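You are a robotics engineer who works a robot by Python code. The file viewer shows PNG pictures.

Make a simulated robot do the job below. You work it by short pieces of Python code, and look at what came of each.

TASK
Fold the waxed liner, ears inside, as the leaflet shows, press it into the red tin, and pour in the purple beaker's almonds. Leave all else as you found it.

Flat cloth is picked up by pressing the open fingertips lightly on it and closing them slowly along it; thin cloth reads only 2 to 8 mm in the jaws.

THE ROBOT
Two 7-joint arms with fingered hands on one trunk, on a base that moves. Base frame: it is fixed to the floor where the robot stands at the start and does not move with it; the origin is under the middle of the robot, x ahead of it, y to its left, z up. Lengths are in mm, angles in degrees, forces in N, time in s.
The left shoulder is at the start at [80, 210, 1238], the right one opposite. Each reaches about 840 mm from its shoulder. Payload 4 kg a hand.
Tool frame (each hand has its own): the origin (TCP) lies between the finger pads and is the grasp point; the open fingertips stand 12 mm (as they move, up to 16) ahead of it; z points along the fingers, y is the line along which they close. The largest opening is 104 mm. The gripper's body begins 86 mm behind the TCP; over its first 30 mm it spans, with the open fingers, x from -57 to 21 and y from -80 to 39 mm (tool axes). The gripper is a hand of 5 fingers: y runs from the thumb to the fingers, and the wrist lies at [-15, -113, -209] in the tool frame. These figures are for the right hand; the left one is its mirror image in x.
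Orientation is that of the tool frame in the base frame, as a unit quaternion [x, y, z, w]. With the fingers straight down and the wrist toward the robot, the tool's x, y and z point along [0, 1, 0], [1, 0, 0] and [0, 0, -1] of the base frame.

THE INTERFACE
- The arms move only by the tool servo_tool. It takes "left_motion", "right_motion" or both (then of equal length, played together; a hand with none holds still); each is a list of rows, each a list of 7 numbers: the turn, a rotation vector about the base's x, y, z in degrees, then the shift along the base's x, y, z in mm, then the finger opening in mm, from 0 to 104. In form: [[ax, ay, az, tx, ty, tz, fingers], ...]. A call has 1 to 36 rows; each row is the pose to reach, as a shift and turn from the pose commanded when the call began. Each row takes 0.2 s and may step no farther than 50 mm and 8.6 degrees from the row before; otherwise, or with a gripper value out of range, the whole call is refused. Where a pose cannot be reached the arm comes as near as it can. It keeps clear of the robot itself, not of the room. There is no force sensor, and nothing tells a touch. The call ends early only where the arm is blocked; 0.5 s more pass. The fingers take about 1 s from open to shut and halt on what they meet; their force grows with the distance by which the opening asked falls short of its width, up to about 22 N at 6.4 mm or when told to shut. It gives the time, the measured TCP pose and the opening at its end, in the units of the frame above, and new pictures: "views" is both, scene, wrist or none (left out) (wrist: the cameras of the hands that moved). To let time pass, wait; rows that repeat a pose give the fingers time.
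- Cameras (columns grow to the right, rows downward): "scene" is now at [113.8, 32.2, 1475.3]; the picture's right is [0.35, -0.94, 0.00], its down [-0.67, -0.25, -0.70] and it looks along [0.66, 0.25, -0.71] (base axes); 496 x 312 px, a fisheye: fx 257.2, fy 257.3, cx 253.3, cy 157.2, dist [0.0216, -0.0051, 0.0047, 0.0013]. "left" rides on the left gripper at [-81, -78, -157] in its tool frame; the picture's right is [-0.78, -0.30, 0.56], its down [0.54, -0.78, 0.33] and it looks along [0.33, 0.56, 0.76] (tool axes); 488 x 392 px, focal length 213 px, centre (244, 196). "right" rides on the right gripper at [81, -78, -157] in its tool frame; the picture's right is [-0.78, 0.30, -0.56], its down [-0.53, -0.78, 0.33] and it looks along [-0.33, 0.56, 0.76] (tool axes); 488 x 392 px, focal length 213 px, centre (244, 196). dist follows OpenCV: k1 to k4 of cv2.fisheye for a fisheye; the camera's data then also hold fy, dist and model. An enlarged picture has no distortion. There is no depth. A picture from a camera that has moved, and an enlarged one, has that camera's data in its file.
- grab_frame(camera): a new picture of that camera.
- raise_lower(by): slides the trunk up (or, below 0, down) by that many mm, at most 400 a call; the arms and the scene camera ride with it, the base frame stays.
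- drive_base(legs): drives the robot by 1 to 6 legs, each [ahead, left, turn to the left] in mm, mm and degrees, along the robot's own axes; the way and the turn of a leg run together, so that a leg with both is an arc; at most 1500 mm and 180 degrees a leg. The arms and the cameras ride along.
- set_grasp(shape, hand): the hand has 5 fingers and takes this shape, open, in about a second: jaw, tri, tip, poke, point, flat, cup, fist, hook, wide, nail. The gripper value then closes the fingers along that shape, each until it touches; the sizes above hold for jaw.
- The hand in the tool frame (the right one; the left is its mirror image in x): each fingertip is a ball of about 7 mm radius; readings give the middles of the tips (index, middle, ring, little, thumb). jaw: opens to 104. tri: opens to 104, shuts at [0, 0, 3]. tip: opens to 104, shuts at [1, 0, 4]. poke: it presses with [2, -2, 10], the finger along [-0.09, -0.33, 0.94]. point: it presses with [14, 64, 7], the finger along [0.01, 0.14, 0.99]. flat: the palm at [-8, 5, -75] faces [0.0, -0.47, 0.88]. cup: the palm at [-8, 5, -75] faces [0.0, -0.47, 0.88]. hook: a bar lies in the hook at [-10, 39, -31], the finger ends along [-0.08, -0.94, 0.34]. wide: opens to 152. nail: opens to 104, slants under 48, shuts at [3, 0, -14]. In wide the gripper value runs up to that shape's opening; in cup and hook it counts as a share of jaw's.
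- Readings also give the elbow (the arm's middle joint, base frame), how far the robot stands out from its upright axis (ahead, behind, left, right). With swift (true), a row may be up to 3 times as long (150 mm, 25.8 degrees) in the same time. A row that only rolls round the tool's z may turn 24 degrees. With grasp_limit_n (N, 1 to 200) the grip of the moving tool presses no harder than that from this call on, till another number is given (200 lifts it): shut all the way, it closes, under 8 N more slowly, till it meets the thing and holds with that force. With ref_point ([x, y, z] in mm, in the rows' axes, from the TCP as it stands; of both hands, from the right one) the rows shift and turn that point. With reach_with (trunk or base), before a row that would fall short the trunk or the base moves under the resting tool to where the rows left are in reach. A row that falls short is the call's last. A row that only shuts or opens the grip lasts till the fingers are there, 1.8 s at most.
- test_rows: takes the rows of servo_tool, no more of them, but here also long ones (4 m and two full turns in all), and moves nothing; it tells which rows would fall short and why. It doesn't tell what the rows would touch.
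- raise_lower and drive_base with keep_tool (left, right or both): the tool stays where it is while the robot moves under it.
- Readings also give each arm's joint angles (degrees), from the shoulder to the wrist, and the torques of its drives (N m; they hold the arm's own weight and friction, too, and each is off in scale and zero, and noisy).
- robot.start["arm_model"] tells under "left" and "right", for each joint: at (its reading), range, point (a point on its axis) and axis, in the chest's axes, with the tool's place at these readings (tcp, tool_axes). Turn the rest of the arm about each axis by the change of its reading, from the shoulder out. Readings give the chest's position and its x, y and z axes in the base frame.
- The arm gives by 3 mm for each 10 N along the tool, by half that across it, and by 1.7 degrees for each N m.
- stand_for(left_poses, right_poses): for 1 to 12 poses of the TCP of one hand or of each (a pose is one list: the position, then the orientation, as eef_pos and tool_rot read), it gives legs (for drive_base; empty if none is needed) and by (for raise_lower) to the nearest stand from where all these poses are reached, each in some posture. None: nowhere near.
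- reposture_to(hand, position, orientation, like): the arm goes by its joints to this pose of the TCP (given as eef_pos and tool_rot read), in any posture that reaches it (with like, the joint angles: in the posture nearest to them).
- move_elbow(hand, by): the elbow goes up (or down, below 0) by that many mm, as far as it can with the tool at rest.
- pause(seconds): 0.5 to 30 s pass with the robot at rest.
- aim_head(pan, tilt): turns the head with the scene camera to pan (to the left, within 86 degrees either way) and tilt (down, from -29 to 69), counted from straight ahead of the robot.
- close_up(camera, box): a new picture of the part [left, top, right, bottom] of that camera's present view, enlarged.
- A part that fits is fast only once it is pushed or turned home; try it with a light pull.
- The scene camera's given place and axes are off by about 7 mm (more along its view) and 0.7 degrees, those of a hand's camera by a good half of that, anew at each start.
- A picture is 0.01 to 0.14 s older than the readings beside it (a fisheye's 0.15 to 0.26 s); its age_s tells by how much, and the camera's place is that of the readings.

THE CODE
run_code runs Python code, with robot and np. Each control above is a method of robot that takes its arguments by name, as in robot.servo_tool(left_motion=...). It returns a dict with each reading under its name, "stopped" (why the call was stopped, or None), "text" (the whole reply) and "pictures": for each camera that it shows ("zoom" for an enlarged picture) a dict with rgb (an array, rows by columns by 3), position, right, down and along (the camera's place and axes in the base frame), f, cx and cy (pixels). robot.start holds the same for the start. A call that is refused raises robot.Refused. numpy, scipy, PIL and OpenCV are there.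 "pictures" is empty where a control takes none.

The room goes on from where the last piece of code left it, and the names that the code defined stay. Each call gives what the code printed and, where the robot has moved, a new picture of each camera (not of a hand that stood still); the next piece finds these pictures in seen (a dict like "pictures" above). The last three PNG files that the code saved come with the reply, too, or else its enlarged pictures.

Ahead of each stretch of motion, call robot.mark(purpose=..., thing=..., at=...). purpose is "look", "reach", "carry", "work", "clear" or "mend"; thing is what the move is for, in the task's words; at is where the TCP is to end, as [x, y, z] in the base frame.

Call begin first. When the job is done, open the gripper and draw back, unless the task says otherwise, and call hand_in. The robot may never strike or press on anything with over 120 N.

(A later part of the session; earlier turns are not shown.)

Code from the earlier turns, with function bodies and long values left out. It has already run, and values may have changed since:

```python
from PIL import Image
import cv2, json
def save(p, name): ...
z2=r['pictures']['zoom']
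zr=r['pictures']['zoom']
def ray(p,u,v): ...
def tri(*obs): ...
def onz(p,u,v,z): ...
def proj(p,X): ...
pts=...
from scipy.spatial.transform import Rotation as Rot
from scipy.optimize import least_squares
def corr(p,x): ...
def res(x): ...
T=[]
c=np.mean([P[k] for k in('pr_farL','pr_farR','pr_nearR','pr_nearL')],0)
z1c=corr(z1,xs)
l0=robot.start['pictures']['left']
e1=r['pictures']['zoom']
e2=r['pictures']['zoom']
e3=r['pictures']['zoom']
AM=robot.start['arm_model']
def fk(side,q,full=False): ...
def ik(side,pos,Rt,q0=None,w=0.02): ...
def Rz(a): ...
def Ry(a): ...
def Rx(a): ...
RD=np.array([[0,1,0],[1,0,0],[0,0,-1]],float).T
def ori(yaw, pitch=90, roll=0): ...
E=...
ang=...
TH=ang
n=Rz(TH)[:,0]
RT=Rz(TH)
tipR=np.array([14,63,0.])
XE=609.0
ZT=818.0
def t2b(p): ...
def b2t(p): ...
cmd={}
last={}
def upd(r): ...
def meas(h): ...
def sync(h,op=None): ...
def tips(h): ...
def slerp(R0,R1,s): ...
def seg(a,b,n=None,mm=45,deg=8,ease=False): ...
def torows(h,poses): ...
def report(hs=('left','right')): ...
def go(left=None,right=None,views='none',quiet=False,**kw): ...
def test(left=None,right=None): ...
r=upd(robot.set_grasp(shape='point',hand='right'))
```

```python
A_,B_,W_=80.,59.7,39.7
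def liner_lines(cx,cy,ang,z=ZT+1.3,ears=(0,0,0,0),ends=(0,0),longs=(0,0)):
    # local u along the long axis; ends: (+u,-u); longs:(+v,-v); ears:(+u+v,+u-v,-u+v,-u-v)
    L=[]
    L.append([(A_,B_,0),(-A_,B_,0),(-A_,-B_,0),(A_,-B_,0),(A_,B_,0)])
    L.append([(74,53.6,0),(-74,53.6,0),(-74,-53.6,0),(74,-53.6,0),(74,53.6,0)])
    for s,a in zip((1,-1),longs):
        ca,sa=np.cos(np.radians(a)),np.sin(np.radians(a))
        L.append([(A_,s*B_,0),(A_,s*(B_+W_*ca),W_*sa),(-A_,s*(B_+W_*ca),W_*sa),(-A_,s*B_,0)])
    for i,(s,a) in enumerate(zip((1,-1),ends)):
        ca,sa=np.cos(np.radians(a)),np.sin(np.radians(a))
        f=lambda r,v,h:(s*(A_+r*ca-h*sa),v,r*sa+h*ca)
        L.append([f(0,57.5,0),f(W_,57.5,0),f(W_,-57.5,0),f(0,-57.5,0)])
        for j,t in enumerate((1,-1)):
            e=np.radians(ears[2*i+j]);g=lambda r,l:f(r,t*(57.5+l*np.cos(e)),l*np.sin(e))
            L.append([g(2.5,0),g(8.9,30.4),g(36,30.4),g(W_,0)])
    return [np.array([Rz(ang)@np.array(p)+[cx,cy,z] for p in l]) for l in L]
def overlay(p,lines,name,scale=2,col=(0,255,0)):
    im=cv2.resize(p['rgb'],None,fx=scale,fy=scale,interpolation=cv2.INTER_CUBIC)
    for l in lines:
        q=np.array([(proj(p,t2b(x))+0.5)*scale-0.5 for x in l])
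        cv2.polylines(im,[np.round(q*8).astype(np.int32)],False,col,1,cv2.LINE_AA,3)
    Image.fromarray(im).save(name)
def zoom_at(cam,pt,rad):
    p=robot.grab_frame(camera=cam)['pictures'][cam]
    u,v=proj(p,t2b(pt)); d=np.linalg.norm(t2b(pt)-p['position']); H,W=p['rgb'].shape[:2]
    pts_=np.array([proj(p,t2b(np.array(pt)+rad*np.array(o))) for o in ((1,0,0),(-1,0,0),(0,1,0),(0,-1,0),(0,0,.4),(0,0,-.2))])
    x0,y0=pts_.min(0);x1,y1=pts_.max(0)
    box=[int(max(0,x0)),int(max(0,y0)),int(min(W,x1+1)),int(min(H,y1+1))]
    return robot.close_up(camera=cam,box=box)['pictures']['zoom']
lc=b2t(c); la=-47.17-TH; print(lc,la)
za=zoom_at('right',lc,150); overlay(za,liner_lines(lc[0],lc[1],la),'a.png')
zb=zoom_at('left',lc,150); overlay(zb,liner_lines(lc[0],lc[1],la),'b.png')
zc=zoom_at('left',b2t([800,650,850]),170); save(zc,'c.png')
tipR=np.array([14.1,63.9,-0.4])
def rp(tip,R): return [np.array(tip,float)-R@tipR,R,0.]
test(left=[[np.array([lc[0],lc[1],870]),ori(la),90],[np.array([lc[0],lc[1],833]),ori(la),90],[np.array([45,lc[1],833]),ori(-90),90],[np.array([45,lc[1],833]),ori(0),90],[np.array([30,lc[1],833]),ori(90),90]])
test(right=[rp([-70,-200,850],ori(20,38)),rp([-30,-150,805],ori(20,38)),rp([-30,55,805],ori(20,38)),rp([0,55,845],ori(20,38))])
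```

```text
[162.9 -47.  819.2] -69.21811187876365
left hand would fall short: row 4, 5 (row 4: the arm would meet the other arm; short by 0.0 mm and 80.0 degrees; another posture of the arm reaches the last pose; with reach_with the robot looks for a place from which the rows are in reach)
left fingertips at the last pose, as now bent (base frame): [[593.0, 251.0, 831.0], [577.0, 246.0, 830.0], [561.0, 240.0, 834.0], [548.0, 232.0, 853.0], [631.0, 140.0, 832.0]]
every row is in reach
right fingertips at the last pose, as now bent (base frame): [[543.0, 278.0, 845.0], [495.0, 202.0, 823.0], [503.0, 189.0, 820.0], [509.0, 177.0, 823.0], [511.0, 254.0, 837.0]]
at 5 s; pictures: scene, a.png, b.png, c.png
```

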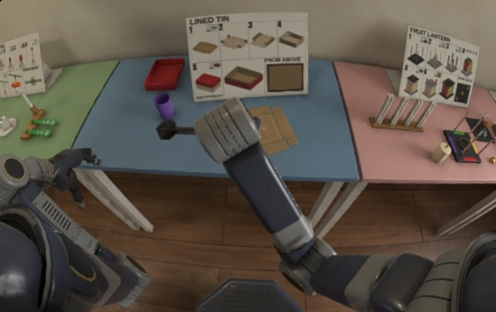

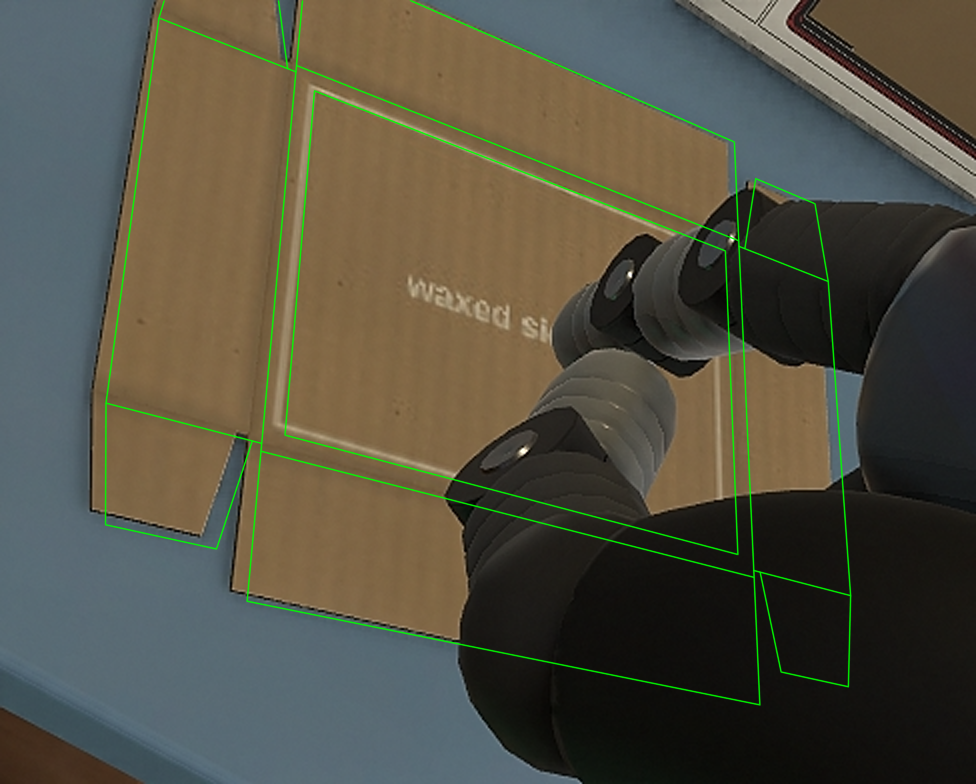

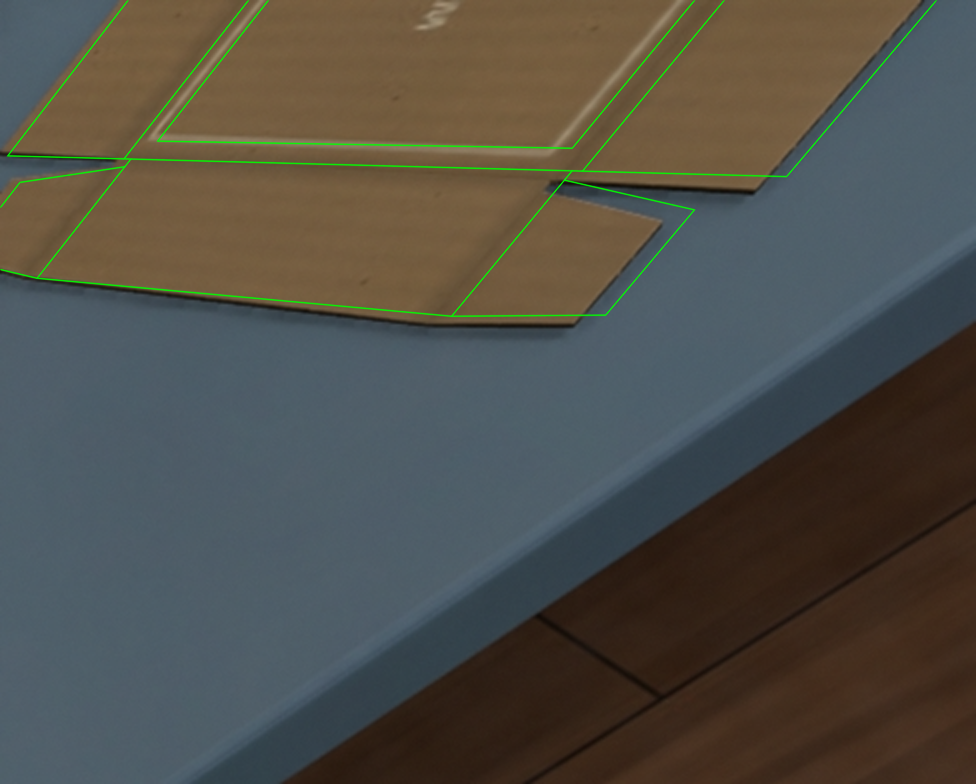

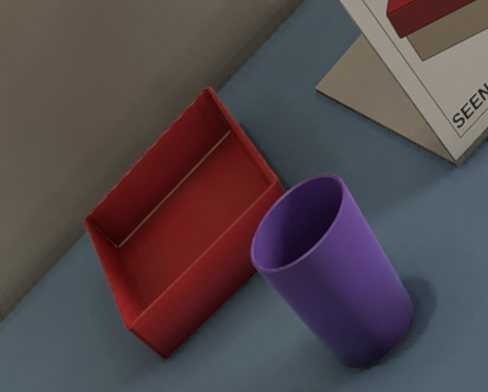

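```python
robot.mark(purpose='reach',thing='waxed liner',at=list(t2b([170,-45,855])))
cmd['right'][2]=0.
hold=np.array([lc[0]+1,lc[1]+2,852.])+ori(la)@np.array([-6,-2,0])
Lp=seg(cmd['left'],[hold+[0,0,25],ori(la),92],n=13,ease=True); Lp+=seg(Lp[-1],[hold,ori(la),92],n=2)
Rp=seg(cmd['right'],rp([-80,-175,825],ori(20,38)),n=10,ease=True)
r=go(left=Lp,right=Rp)
print(last['left_fingertips'])
za=zoom_at('right',lc,140); overlay(za,liner_lines(lc[0],lc[1],la),'a.png')
zb=zoom_at('left',lc,170); overlay(zb,liner_lines(lc[0],lc[1],la),'b.png')
zs=zoom_at('scene',lc,150); overlay(zs,liner_lines(lc[0],lc[1],la),'c.png')
```

```text
t 9.8
left pos [155.9 -46.3 854.6] err [-1.7 -1.1  2.6] rot err [-0.3 -0.1  0.3] open 88.8 q [-1.7, 52.7, -18.9, 39.4, 46.9, -70.3, -60.9] tau [0.67, 12.4, 0.83, 6.58, 0.81, 0.4, 0.02]
   tips [[169.3, -97.9, 850.9], [185.3, -92.4, 851.3], [200.3, -86.4, 855.0], [214.4, -79.9, 870.9], [136.8, 4.3, 850.8]]
right pos [-112.6 -203.3  773.7] err [-0.8 -1.7 -0.7] rot err [-0.1  0.2  0.1] open 96.0 q [-65.5, -38.8, 13.1, 81.3, -133.1, -50.8, 156.5] tau [1.61, -5.04, 1.54, 7.85, -0.39, -1.42, 0.18]
   tips [[-81.3, -177.4, 822.6], [-155.7, -228.9, 803.3], [-155.9, -246.1, 804.7], [-154.7, -258.9, 806.2], [-121.3, -187.2, 813.8]]
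[[-6.1, 52.9, 4.0], [10.8, 53.5, 3.6], [26.9, 53.3, -0.1], [42.4, 52.5, -16.0], [0.4, -54.2, 3.5]]
at 10 s; pictures: scene, right, left, a.png, b.png, c.png
```

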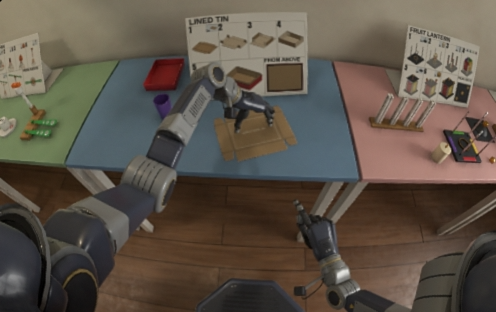

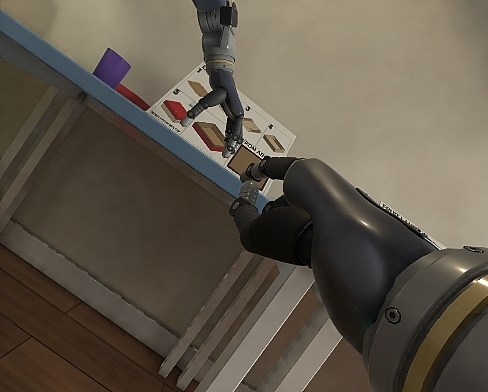

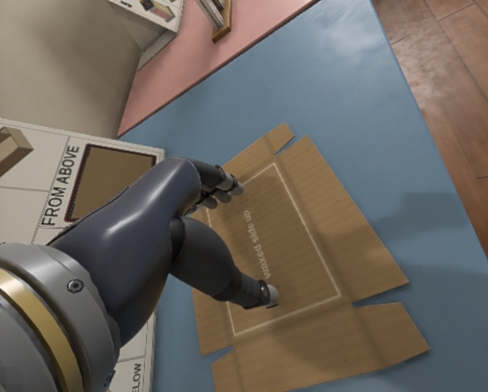

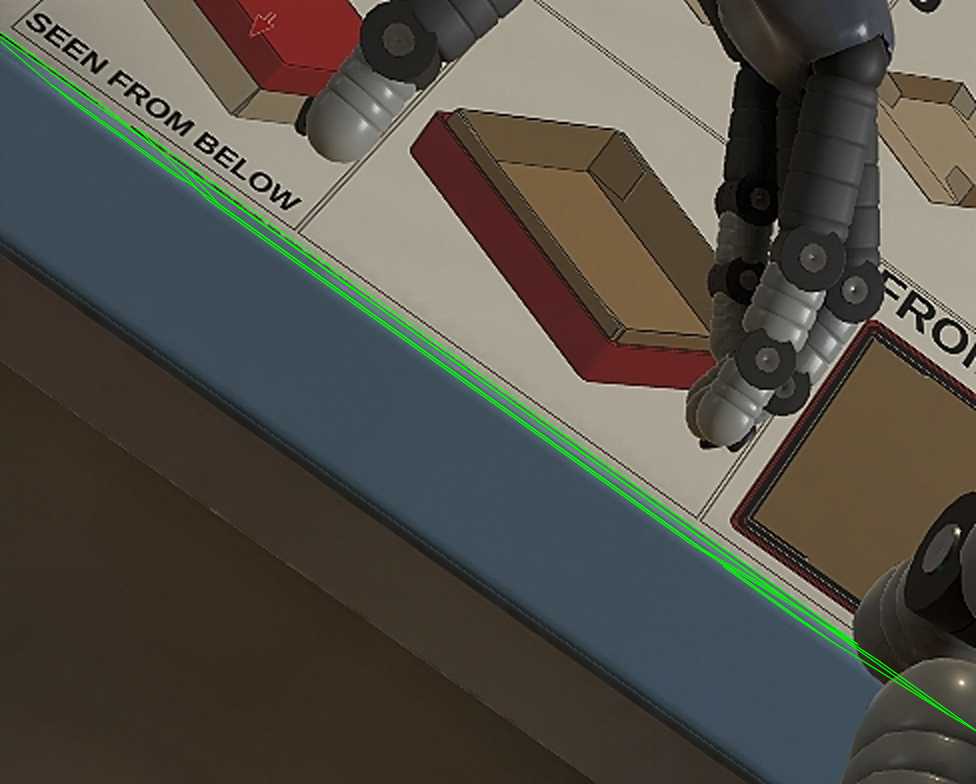

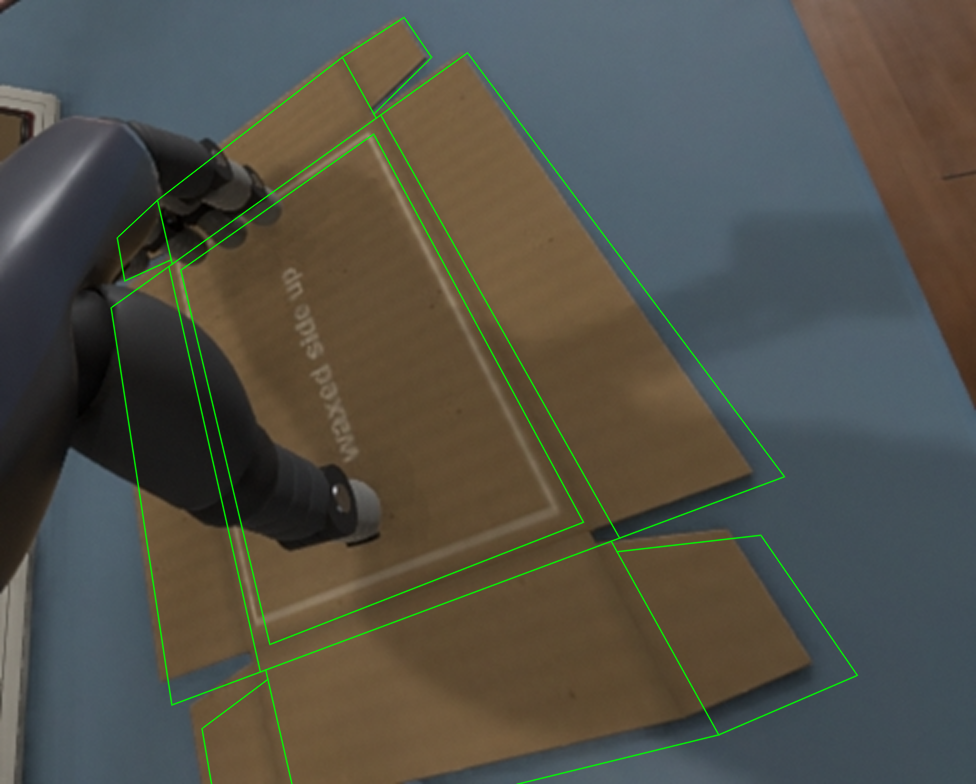

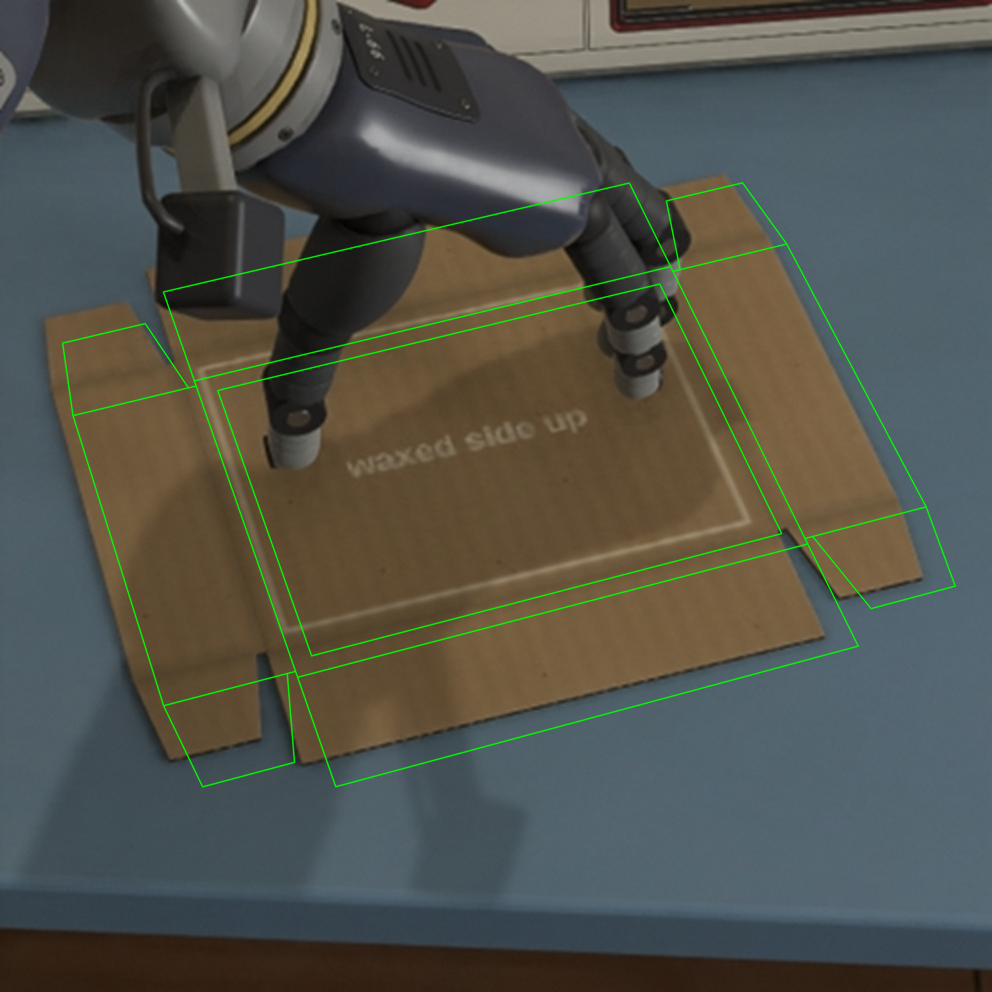

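```python
def ccorr(p,x):
    q=dict(p);C=np.array([p['right'],p['down'],p['along']]).T
    q['position']=np.array(p['position'])+C@x[:3]
    C2=C@Rot.from_rotvec(np.radians(x[3:6])).as_matrix()
    q['right'],q['down'],q['along']=C2.T
    return q
h2=lambda u,v:((u+.5)/2-.5,(v+.5)/2-.5)
OBS=[] # (cam, pic, name, u, v, set)
for k,o in pts.items():
    for p,u_,v_ in o: OBS.append(('scene' if p is z2 else 'right' if p is zr else 'left',p,k,u_,v_,0))
for k,uv in dict(pr_nearR=(371,134),pr_nearL=(558,511),pr_farL=(258,625),pr_farR=(176,262),near_R=(464,55),near_L=(752,472),far_L=(163,681),earNL_in=(727,531),earNL_out=(812,662),earNR_out=(402,19),earNR_in=(429,57),earFL_in=(190,705)).items(): OBS.append(('left',zb,k,*h2(*uv),1))
for k,uv in dict(pr_farL=(200,370),pr_nearL=(287,632),pr_nearR=(749,521),near_L=(303,764),near_R=(825,636),earNL_in=(260,740),earNL_out=(170,760),earNR_in=(840,597),earNR_out=(922,578),earFL_out=(45,319),earFL_in=(127,303),earFR_out=(724,175),far_L=(146,271)).items(): OBS.append(('scene',zs,k,*h2(*uv),1))
tl=tips('left'); tr=tips('right')
TIP=[('right',za,tl[4],*h2(343,126)),('right',za,tl[0],*h2(724,419)),('scene',zs,tl[4],*h2(297,447)),('scene',zs,tl[0],*h2(640,379)),('left',zb,tl[4],*h2(357,506))]
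def lpt(k,D):
    su=1 if 'R' in k else -1; sv=1 if ('far' in k or 'earF' in k) else -1
    if k.startswith('pr'): a,b=D[0],D[1]
    elif k.endswith('_in'): a,b=D[4],D[6]
    elif k.endswith('_out'): a,b=D[5],D[6]
    else: a,b=D[2],D[3]
    return np.array([su*a,sv*b,0])
def unpack(x): return dict(left=x[0:6],right=x[6:12],scene=x[12:18]),x[18:22],x[22:29],x[29:32]
def res(x):
    C,L,D,O=unpack(x);r=[]
    for cam,p,k,u_,v_,st in OBS:
        X=Rz(L[3])@lpt(k,D)+L[:3]
        if st==0: X=Rz(O[2])@(X-L[:3])+L[:3]+[O[0],O[1],0]
        r+=list((proj(ccorr(p,C[cam]),t2b(X))-[u_,v_])/1.0)
    for cam,p,X,u_,v_ in TIP: r+=list((proj(ccorr(p,C[cam]),t2b(X))-[u_,v_])/2.5)
    for cam,sp,sr in(('left',2.5,.3),('right',2.5,.3),('scene',5,.5)): r+=list(C[cam][:3]/sp)+list(C[cam][3:]/sr)
    return np.r_[r,O[:2]/2,O[2]/.2]
x0=np.r_[np.zeros(18),lc,la,74,53.6,80,99.4,89,116,88,0,0,0]
s=least_squares(res,x0);CAM,Lp_,D_,O_=unpack(s.x)
np.set_printoptions(precision=2);print(CAM,Lp_,D_,O_,np.sqrt(np.mean(s.fun**2)));print(s.fun[-31:-21])
cov=np.linalg.inv(s.jac.T@s.jac);print(np.sqrt(np.diag(cov))[18:29]);np.set_printoptions(precision=1)
```

```text
{'left': array([-0.93,  1.51, -3.89, -0.12,  0.06, -0.22]), 'right': array([ 2.73, -2.49, -1.92, -0.08,  0.06, -0.27]), 'scene': array([  7.  ,   2.49, -10.24,  -0.06,   0.11,  -0.48])} [167.69 -47.27 817.46 -70.14] [ 73.8   53.93  80.51 100.74  89.86 116.86  88.62] [-0.22 -0.65 -0.02] 0.7415153244760805
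[-0.29  0.02  1.76 -0.36 -1.08 -0.48 -0.53 -0.26  0.02  1.02]
[1.61 0.63 2.   0.12 0.35 0.29 0.38 0.46 0.41 0.52 0.39]
at 10 s; pictures: none, as the robot has not moved
```

```python
A_,B_,W_=80.5,60.6,40.1
def C(p,cam): return ccorr(p,CAM[cam])
lc=Lp_[:3].copy(); la=Lp_[3]
robot.mark(purpose='reach',thing='waxed liner',at=list(t2b([160,-48,827])))
offL=meas('left')[0]-cmd['left'][0]
hold=np.array([lc[0],lc[1],0])+ori(la)@np.array([-8,-1,0])
for zt,n in ((830,3),(827,1),(825,1)):
    tgt=np.array([hold[0],hold[1],zt])-offL
    r=go(left=seg(cmd['left'],[tgt,ori(la),92],n=n))
    print(last['left_fingertips'])
    if meas('left')[0][2]-zt>1.5: break
za=zoom_at('right',lc+[0,0,15],90); save(za,'a.png')
```

```text
t 10.8
left pos [161.1 -47.9 833. ] err [-0.3  0.1  5.6] rot err [-0.6 -0.1  0.3] open 88.6 q [-2.9, 54.2, -18.0, 32.2, 48.6, -66.9, -66.1] tau [0.38, 10.63, 0.55, 4.85, 0.48, 0.33, -0.07]
   tips [[173.6, -99.7, 829.5], [189.5, -93.5, 831.2], [204.8, -88.7, 833.6], [219.0, -82.4, 849.5], [142.9, 3.1, 829.0]]
[[-6.1, 52.9, 4.0], [10.9, 52.5, 2.3], [26.9, 53.3, -0.1], [42.4, 52.5, -16.0], [0.4, -54.2, 3.5]]
at 11 s; pictures: scene, left, a.png
```

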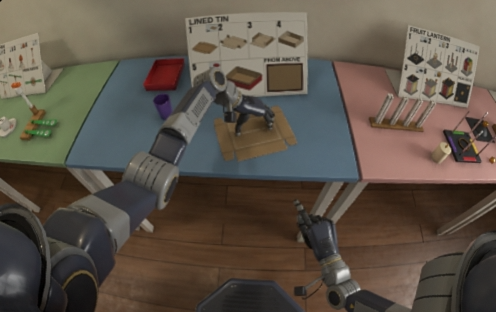

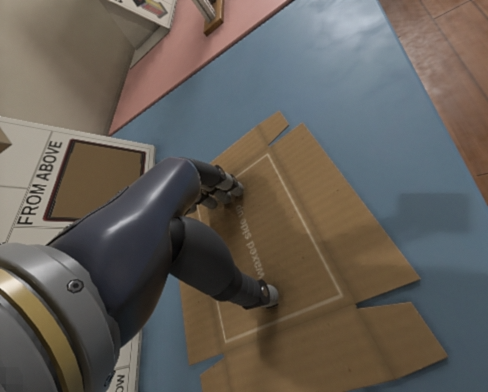

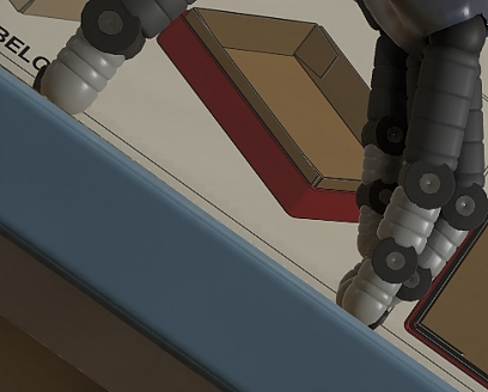

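```python
tl=tips('left')
z=zoom_at('right',tl[4],28); save(z,'a.png'); print(b2t(C(z,'right')['position']), proj(C(z,'right'),t2b(tl[4])), z['f'])
z=zoom_at('right',tl[0],28); save(z,'b.png'); print(proj(C(z,'right'),t2b(tl[0])),proj(C(z,'right'),t2b(tl[1])), z['f'])
z=zoom_at('left',tl[4],35); save(z,'c.png'); print(proj(C(z,'left'),t2b(tl[4])))
```

```text
[-302.3 -187.2  814.6] [226.6 204. ] 3404.3
[225.6 212.9] [211.5 192.9] 3404.3
[227.7 160.4]
at 11 s; pictures: a.png, b.png, c.png
```

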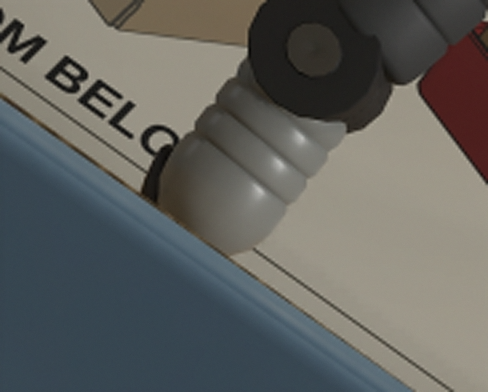

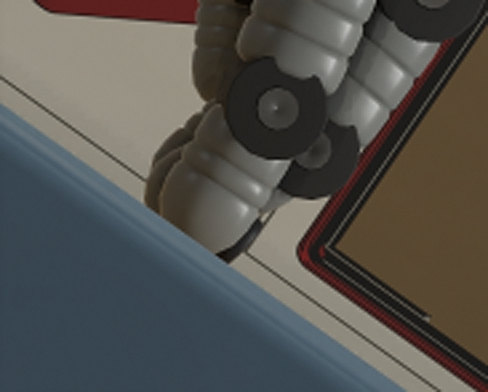

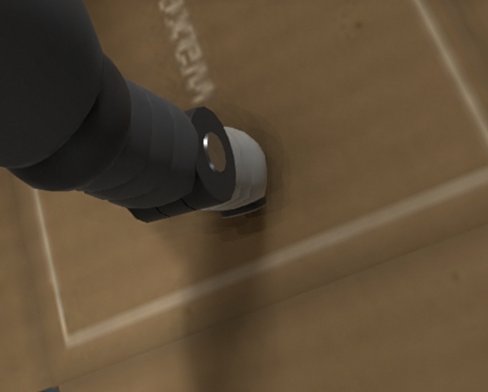

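```python
ZT=819.3
hoff=Rz(-la)@(cmd['left'][0]-np.array([lc[0],lc[1],0])); hoff[2]=0; print(hoff)
zh=cmd['left'][0][2]-1.2
def holdpose(cx,cy,a): return [np.array([cx,cy,zh])+Rz(a)@hoff,ori(a),92.]
robot.mark(purpose='carry',thing='waxed liner',at=list(t2b(holdpose(48,-60,-90)[0])))
Lp=[holdpose(lc[0],lc[1],la)]; Lp+=seg(Lp[-1],holdpose(48,-60,-90),n=9,ease=True)
r=go(left=Lp); print(last['left_fingertips'])
LP=[48,-60,-90]
def look(LPx=None,cams=('scene','left','right'),rad=150,**kw):
    LPx=LP if LPx is None else LPx; Z={}
    for cam,nm in zip(cams,('a.png','b.png','c.png')):
        z=C(zoom_at(cam,[LPx[0],LPx[1],ZT+10],rad),cam); Z[cam]=z
        overlay(z,liner_lines(*LPx,z=ZT+1.3,**kw)+[np.array([[0,y,ZT] for y in range(-260,141,50)])],nm)
    return Z
Z=look()
```

```text
[-1.5 -6.1  0. ]
t 13.2
left pos [ 43.9 -61.1 833.4] err [ 2.  -2.5  7.2] rot err [-0.8 -0.7  0.4] open 92.1 q [1.2, 36.9, -22.0, 61.8, 48.7, -83.4, -71.7] tau [-0.55, 6.08, -0.68, 2.95, 0.1, -0.84, -0.02]
   tips [[38.3, -114.1, 830.1], [55.2, -113.5, 832.0], [71.2, -114.1, 834.6], [86.5, -113.0, 850.6], [43.7, -6.3, 829.8]]
[[-6.1, 52.9, 4.0], [10.9, 52.5, 2.3], [26.9, 53.3, -0.1], [42.4, 52.5, -16.0], [0.2, -54.8, 2.8]]
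at 13 s; pictures: scene, left, a.png, b.png, c.png
```

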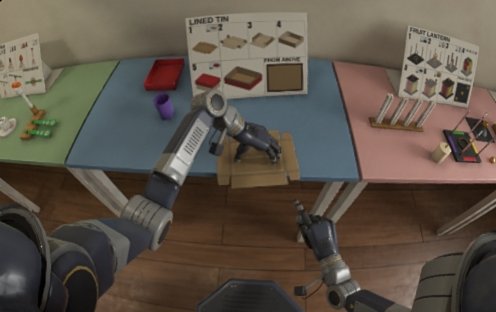

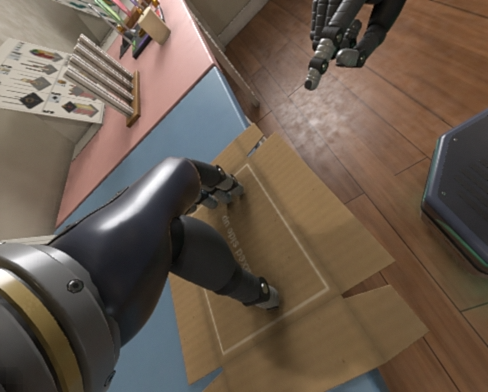

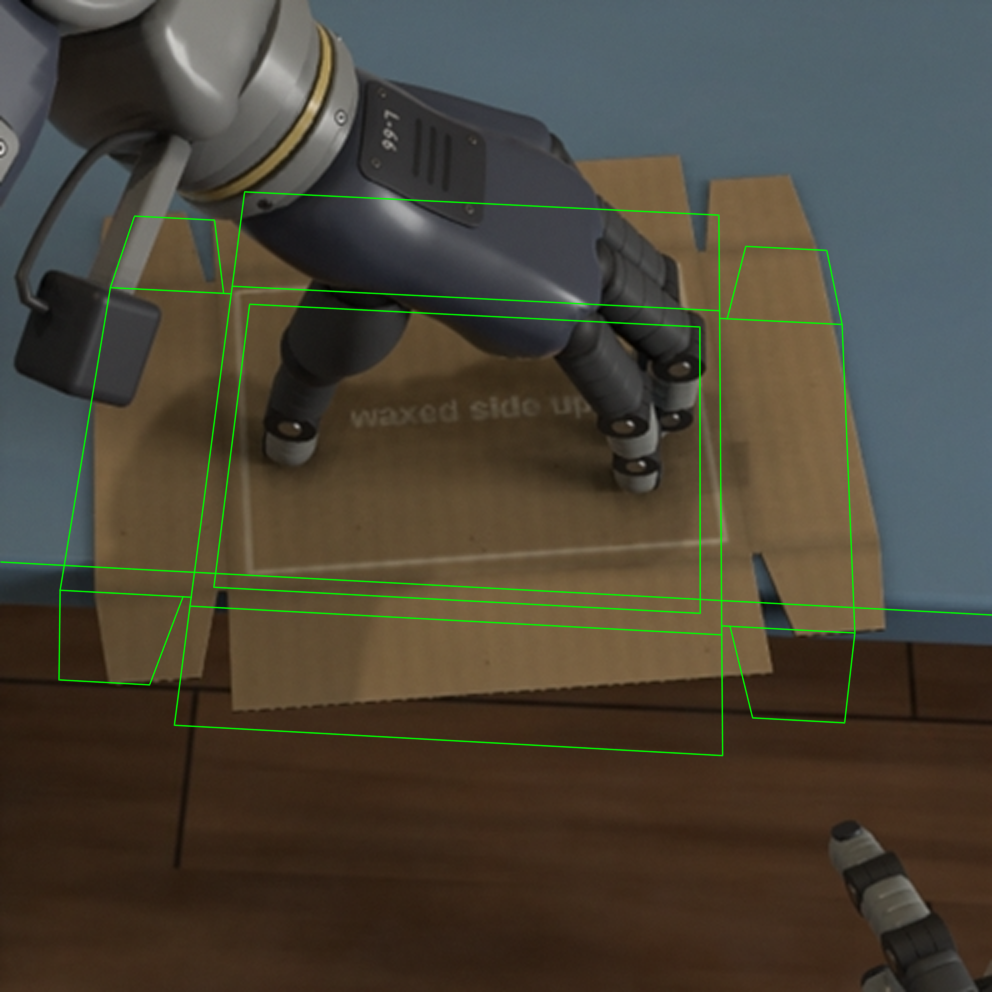

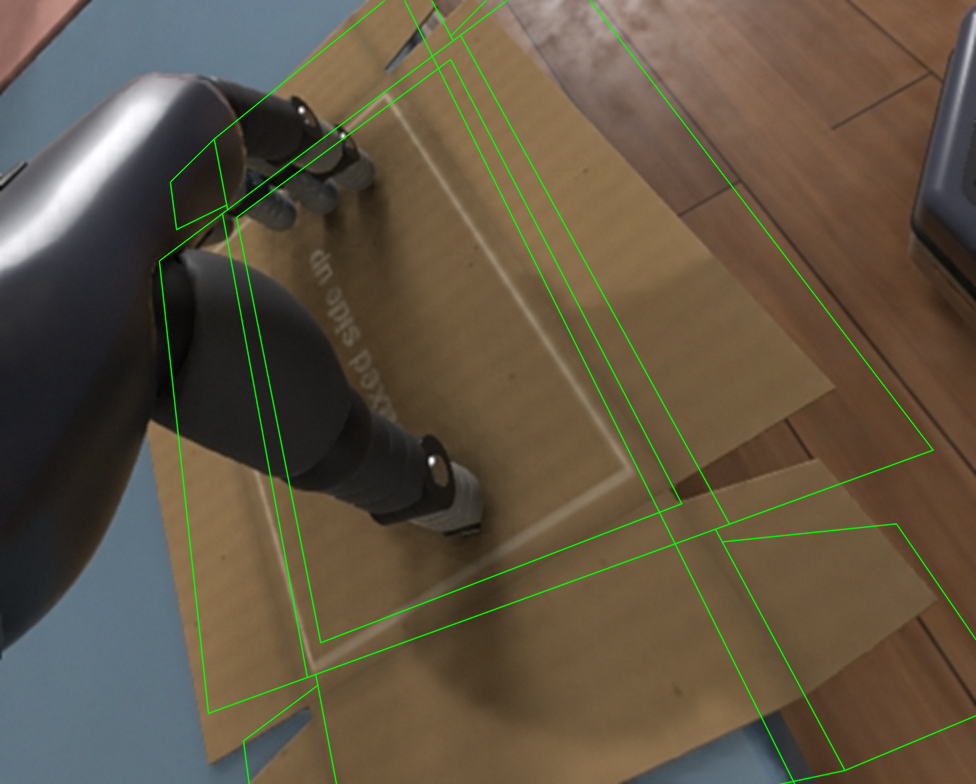

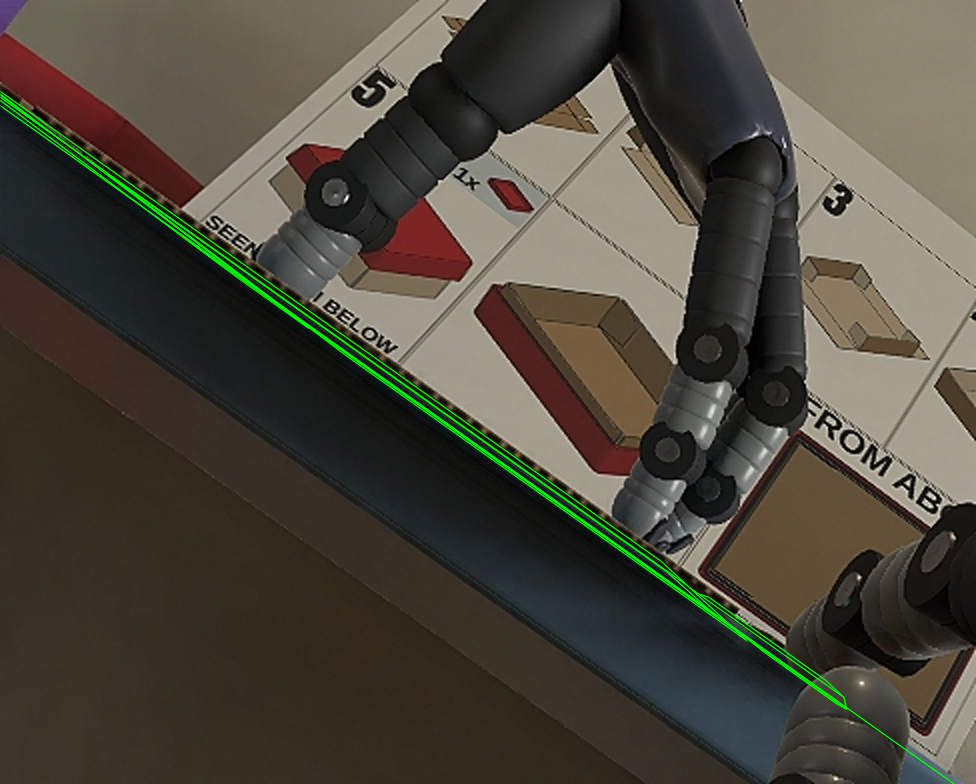

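```python
def raw(z,cam):  # undo the correction
    x=CAM[cam];q=dict(z);C2=np.array([z['right'],z['down'],z['along']]).T
    C0=C2@Rot.from_rotvec(np.radians(x[3:6])).as_matrix().T
    q['right'],q['down'],q['along']=C0.T;q['position']=z['position']-C0@x[:3];return q
for k,uv in dict(pr_nearL=(252,572),pr_nearR=(726,540),pr_farL=(235,292),near_L=(234,710),near_R=(773,672),earNL_out=(108,682),earNL_in=(202,677),earNR_in=(796,635),earNR_out=(885,628),earFR_out=(790,175),earFR_in=(711,180),far_R=(681,156)).items(): OBS.append(('scene',raw(Z['scene'],'scene'),k,*h2(*uv),2))
for k,uv in dict(pr_nearR=(386,96),pr_nearL=(633,469),pr_farL=(314,668),near_L=(835,387),earNL_in=(816,459),earNL_out=(937,598),far_L=(211,763)).items(): OBS.append(('left',raw(Z['left'],'left'),k,*h2(*uv),2))
tl=tips('left');tr=tips('right')
TIP+=[('scene',raw(Z['scene'],'scene'),tr[0],*h2(853,845)),('scene',raw(Z['scene'],'scene'),tl[4],*h2(290,443)),('scene',raw(Z['scene'],'scene'),tl[0],*h2(636,472)),('left',seen['left'],tr[0],310.5,83.5)]
def res(x):
    Cc,L,D,O=unpack(x);L2=x[32:35];r=[]
    for cam,p,k,u_,v_,st in OBS:
        X=Rz(L[3])@lpt(k,D)+L[:3]
        if st==0: X=Rz(O[2])@(X-L[:3])+L[:3]+[O[0],O[1],0]
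        if st==2: X=Rz(L2[2])@lpt(k,D)+[L2[0],L2[1],L[2]]
        r+=list((proj(ccorr(p,Cc[cam]),t2b(X))-[u_,v_])/1.0)
    for cam,p,X,u_,v_ in TIP: r+=list((proj(ccorr(p,Cc[cam]),t2b(X))-[u_,v_])/2.5)
    for cam,sp,sr in(('left',2.5,.3),('right',2.5,.3),('scene',5,.5)): r+=list(Cc[cam][:3]/sp)+list(Cc[cam][3:]/sr)
    return np.r_[r,O[:2]/2,O[2]/.2,(L[2]-820.7)/0.4]
s=least_squares(res,np.r_[s.x[:32],55,-60,-85]);CAM,Lp_,D_,O_=unpack(s.x)
np.set_printoptions(precision=2);print(CAM,Lp_,D_,O_,s.x[32:],np.sqrt(np.mean(s.fun**2)));print(s.fun[-40:-22]);np.set_printoptions(precision=1)
LP=list(s.x[32:35]); Z=look(cams=('scene','left'))
```

```text
{'left': array([-1.82, -0.09, -5.96, -0.15,  0.05, -0.12]), 'right': array([ 3.24, -2.44, -3.16, -0.07,  0.09, -0.14]), 'scene': array([  5.33,   2.81, -10.53,   0.02,   0.23,  -0.38])} [166.78 -47.59 820.32 -70.24] [ 73.59  53.83  80.35 100.48  89.59 116.62  88.42] [-0.68 -0.6  -0.03] [ 64.68 -61.72 -82.06] 0.7427844383109392
[-0.93  0.63  1.07 -0.1  -1.15  0.19 -0.68  0.32  0.59  1.39  0.59  1.51
  0.74 -0.33  0.47  0.19  0.7  -0.68]
at 13 s; pictures: a.png, b.png
```

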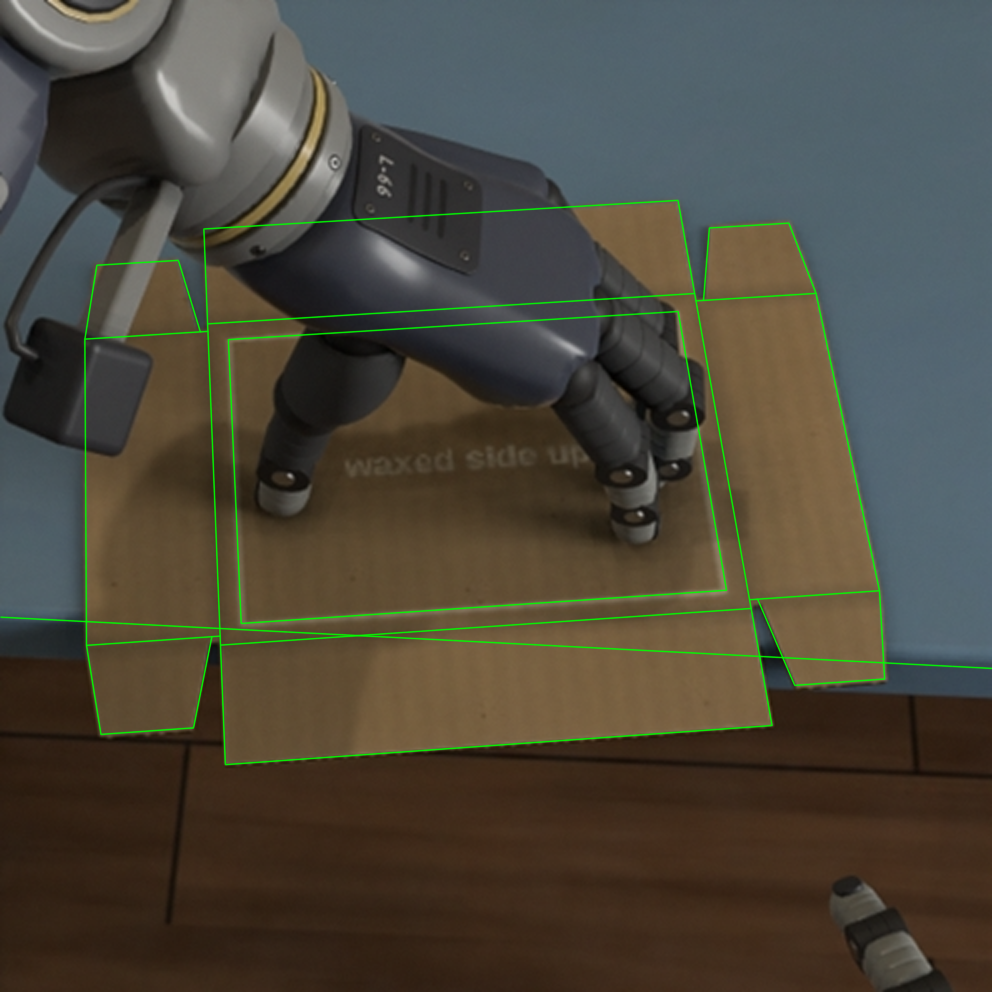

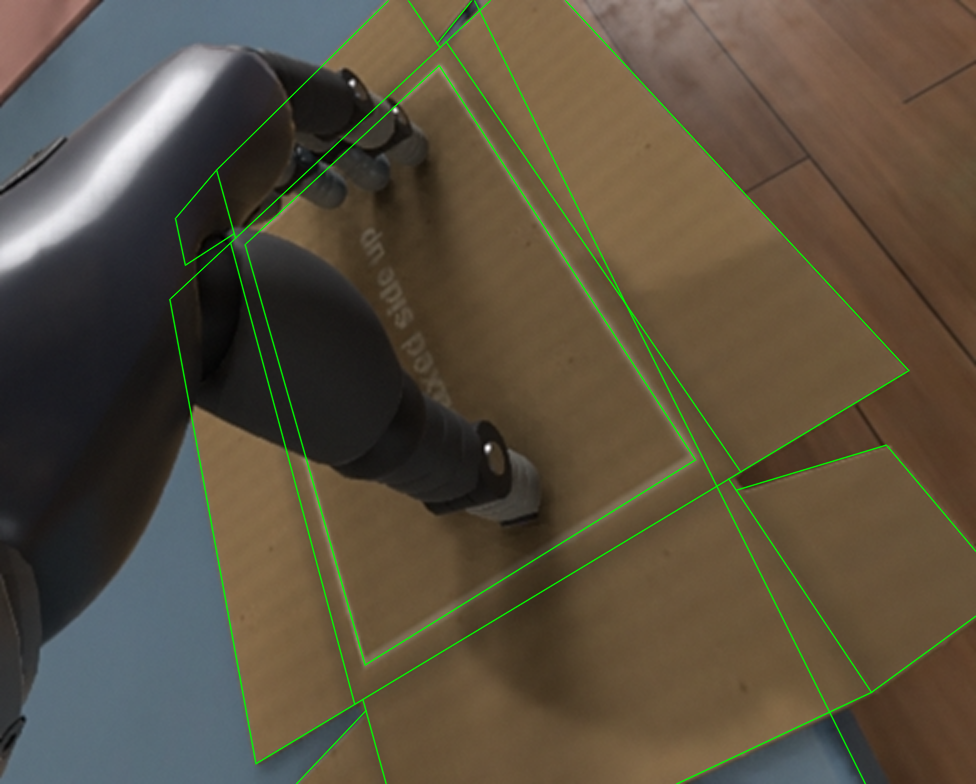

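```python
A_,B_,W_=80.3,60.4,40.1
p0=cmd['left'][0]
tgtL=[p0+[-14.5,2,0],ori(-99.5),92.]
robot.mark(purpose='carry',thing='waxed liner',at=list(t2b(tgtL[0])))
offR=tips('right')[0]-(cmd['right'][0]+cmd['right'][1]@tipR); print(offR)
def rp(tip,R): return [np.array(tip,float)-offR-R@tipR,R,0.]
RF=ori(20,38)
r=go(left=seg(cmd['left'],tgtL,n=4,ease=True),right=seg(cmd['right'],rp([-52,-168,806],RF),n=4,ease=True))
LP=[52,-60,-90]; Z=look()
test(right=[rp([-26,-162,806],RF),rp([-20,-162,835],RF),rp([5,-162,842],RF),rp([-70,-162,850],RF),rp([-70,40,806],RF),rp([-26,42,806],RF),rp([5,42,842],RF)])
```

```text
[-1.7 -2.7 -2. ]
t 14.5
left pos [ 30.  -58.5 832.2] err [ 2.5 -2.   6. ] rot err [-1.1 -0.5  0.7] open 89.7 q [2.4, 38.2, -24.9, 60.6, 52.3, -87.9, -78.6] tau [0.14, 6.03, -0.65, 2.95, -0.06, -0.97, -0.1]
   tips [[15.8, -109.9, 829.1], [33.2, -112.8, 829.5], [48.3, -115.3, 833.6], [63.6, -116.6, 849.6], [37.1, -6.9, 828.3]]
right pos [ -82.7 -191.9  758.2] err [-0.5 -0.   0.8] rot err [-0.   0.1  0.2] open 96.0 q [-72.7, -34.1, 18.8, 75.9, -130.3, -50.2, 156.6] tau [2.15, -4.32, 1.25, 7.98, -0.43, -1.53, 0.1]
   tips [[-51.4, -166.0, 807.1], [-125.7, -217.6, 787.7], [-126.0, -234.8, 789.1], [-124.7, -247.7, 790.6], [-91.4, -175.9, 798.3]]
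every row is in reach
right fingertips at the last pose, as now bent (base frame): [[553.0, 271.0, 842.0], [504.0, 194.0, 823.0], [509.0, 179.0, 824.0], [515.0, 168.0, 827.0], [520.0, 246.0, 834.0]]
at 14 s; pictures: scene, right, left, a.png, b.png, c.png
```

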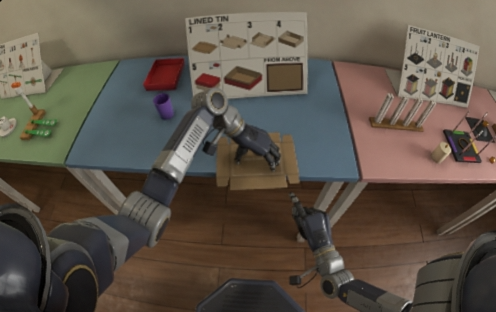

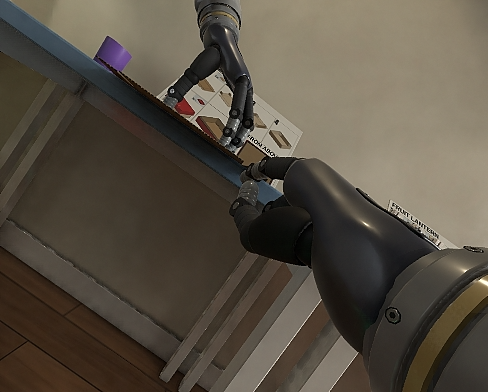

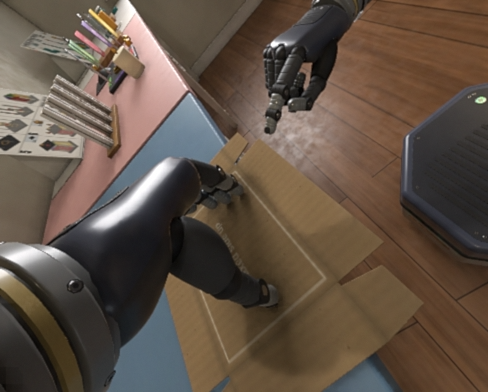

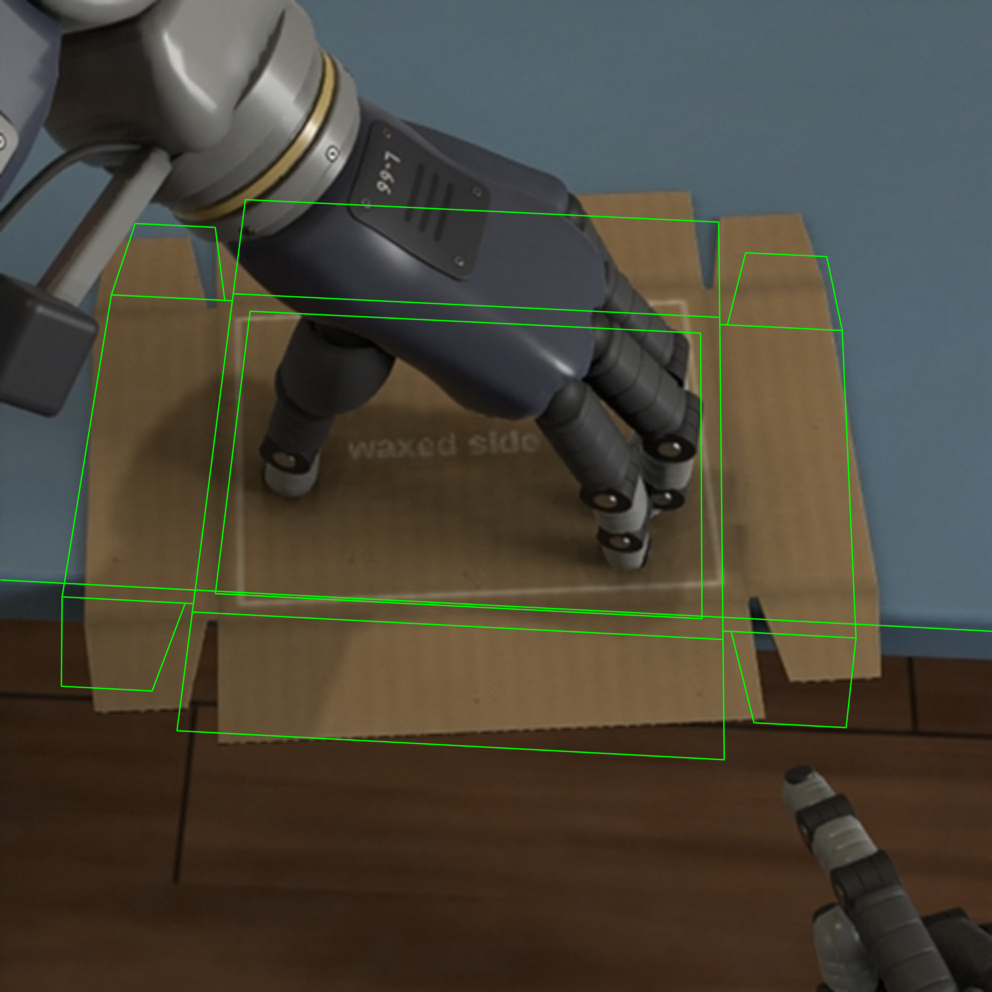

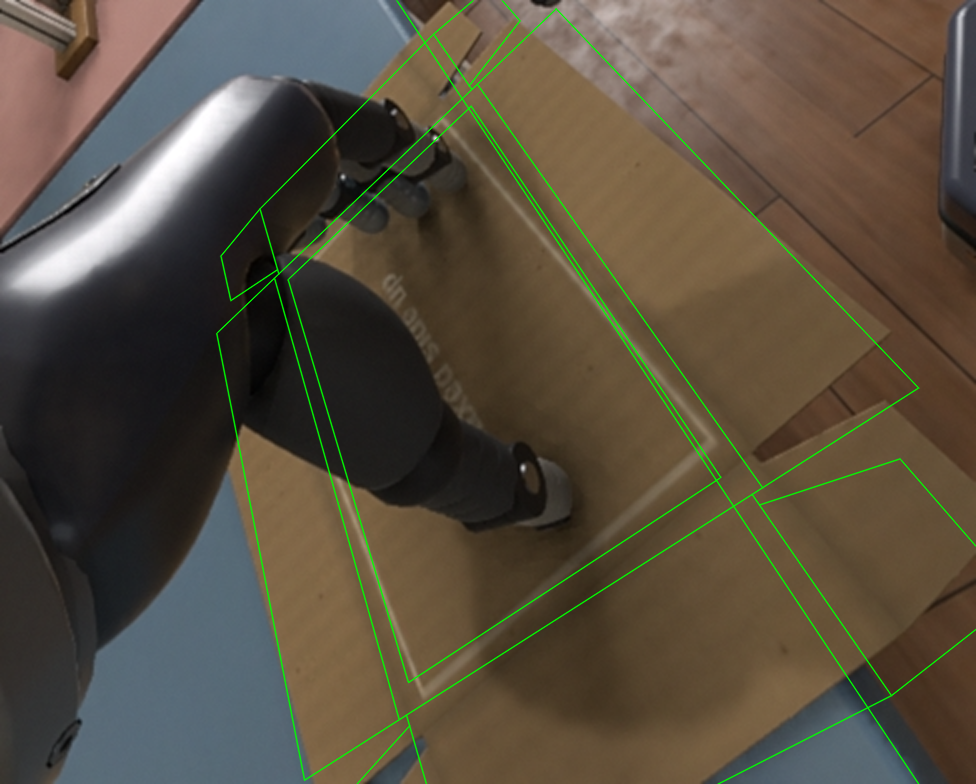

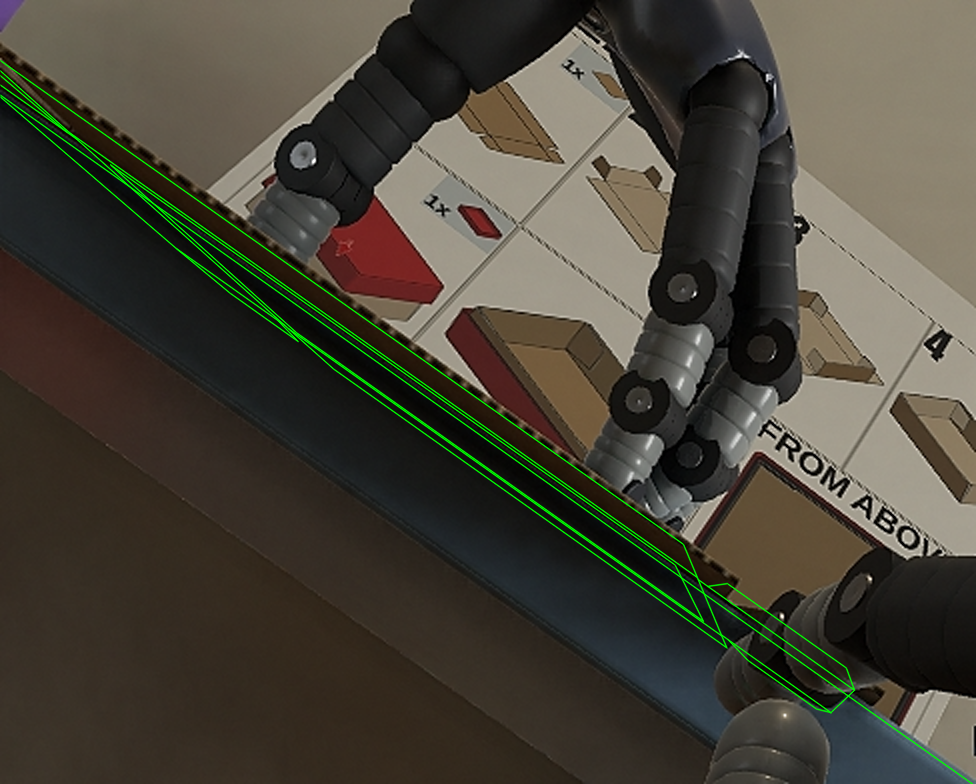

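```python
def fitLP(obs,LP0,z=820.6):
    def f(x):
        r=[]
        for p,d in obs:
            for k,uv in d.items(): r+=list(proj(p,t2b(Rz(x[2])@lpt(k,D_)+[x[0],x[1],z]))-h2(*uv))
        return r
    s=least_squares(f,LP0); print('LP',s.x,'rms',np.sqrt(np.mean(s.fun**2)).round(2)); return list(s.x)
LP=fitLP([(Z['scene'],dict(pr_nearL=(242,604),pr_nearR=(721,582),pr_farL=(237,319),pr_farR=(684,302))),(Z['left'],dict(pr_nearL=(713,442),pr_farL=(424,695)))],LP)
def lw(u,v,h=0): return Rz(LP[2])@np.array([u,v,0.])+[LP[0],LP[1],820.6+h]
print('hinges',lw(102,-57.5),lw(-102,-57.5),'tips',lw(102,-88),lw(-102,-88))
tr=tips('right')
ha=C(zoom_at('scene',tr[4]+[-10,-10,0],75),'scene'); overlay(ha,[np.array([t,t+[0,0,.5]]) for t in tr]+[np.array([[-51,y,807] for y in (-240,-120)]),np.array([[-91,y,807] for y in (-240,-120)])],'a.png')
hb=C(zoom_at('left',tr[4]+[-10,-10,0],75),'left'); overlay(hb,[np.array([t,t+[0,0,.5]]) for t in tr],'b.png')
hc=C(zoom_at('right',lw(102,-80),60),'right'); overlay(hc,liner_lines(*LP,z=820.6),'c.png')
```

```text
LP [ 56.6 -60.9 -83.7] rms 0.77
hinges [  10.6 -168.6  820.6] [-11.7  34.2 820.6] tips [ -19.7 -171.9  820.6] [-42.1  30.9 820.6]
at 14 s; pictures: a.png, b.png, c.png
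```

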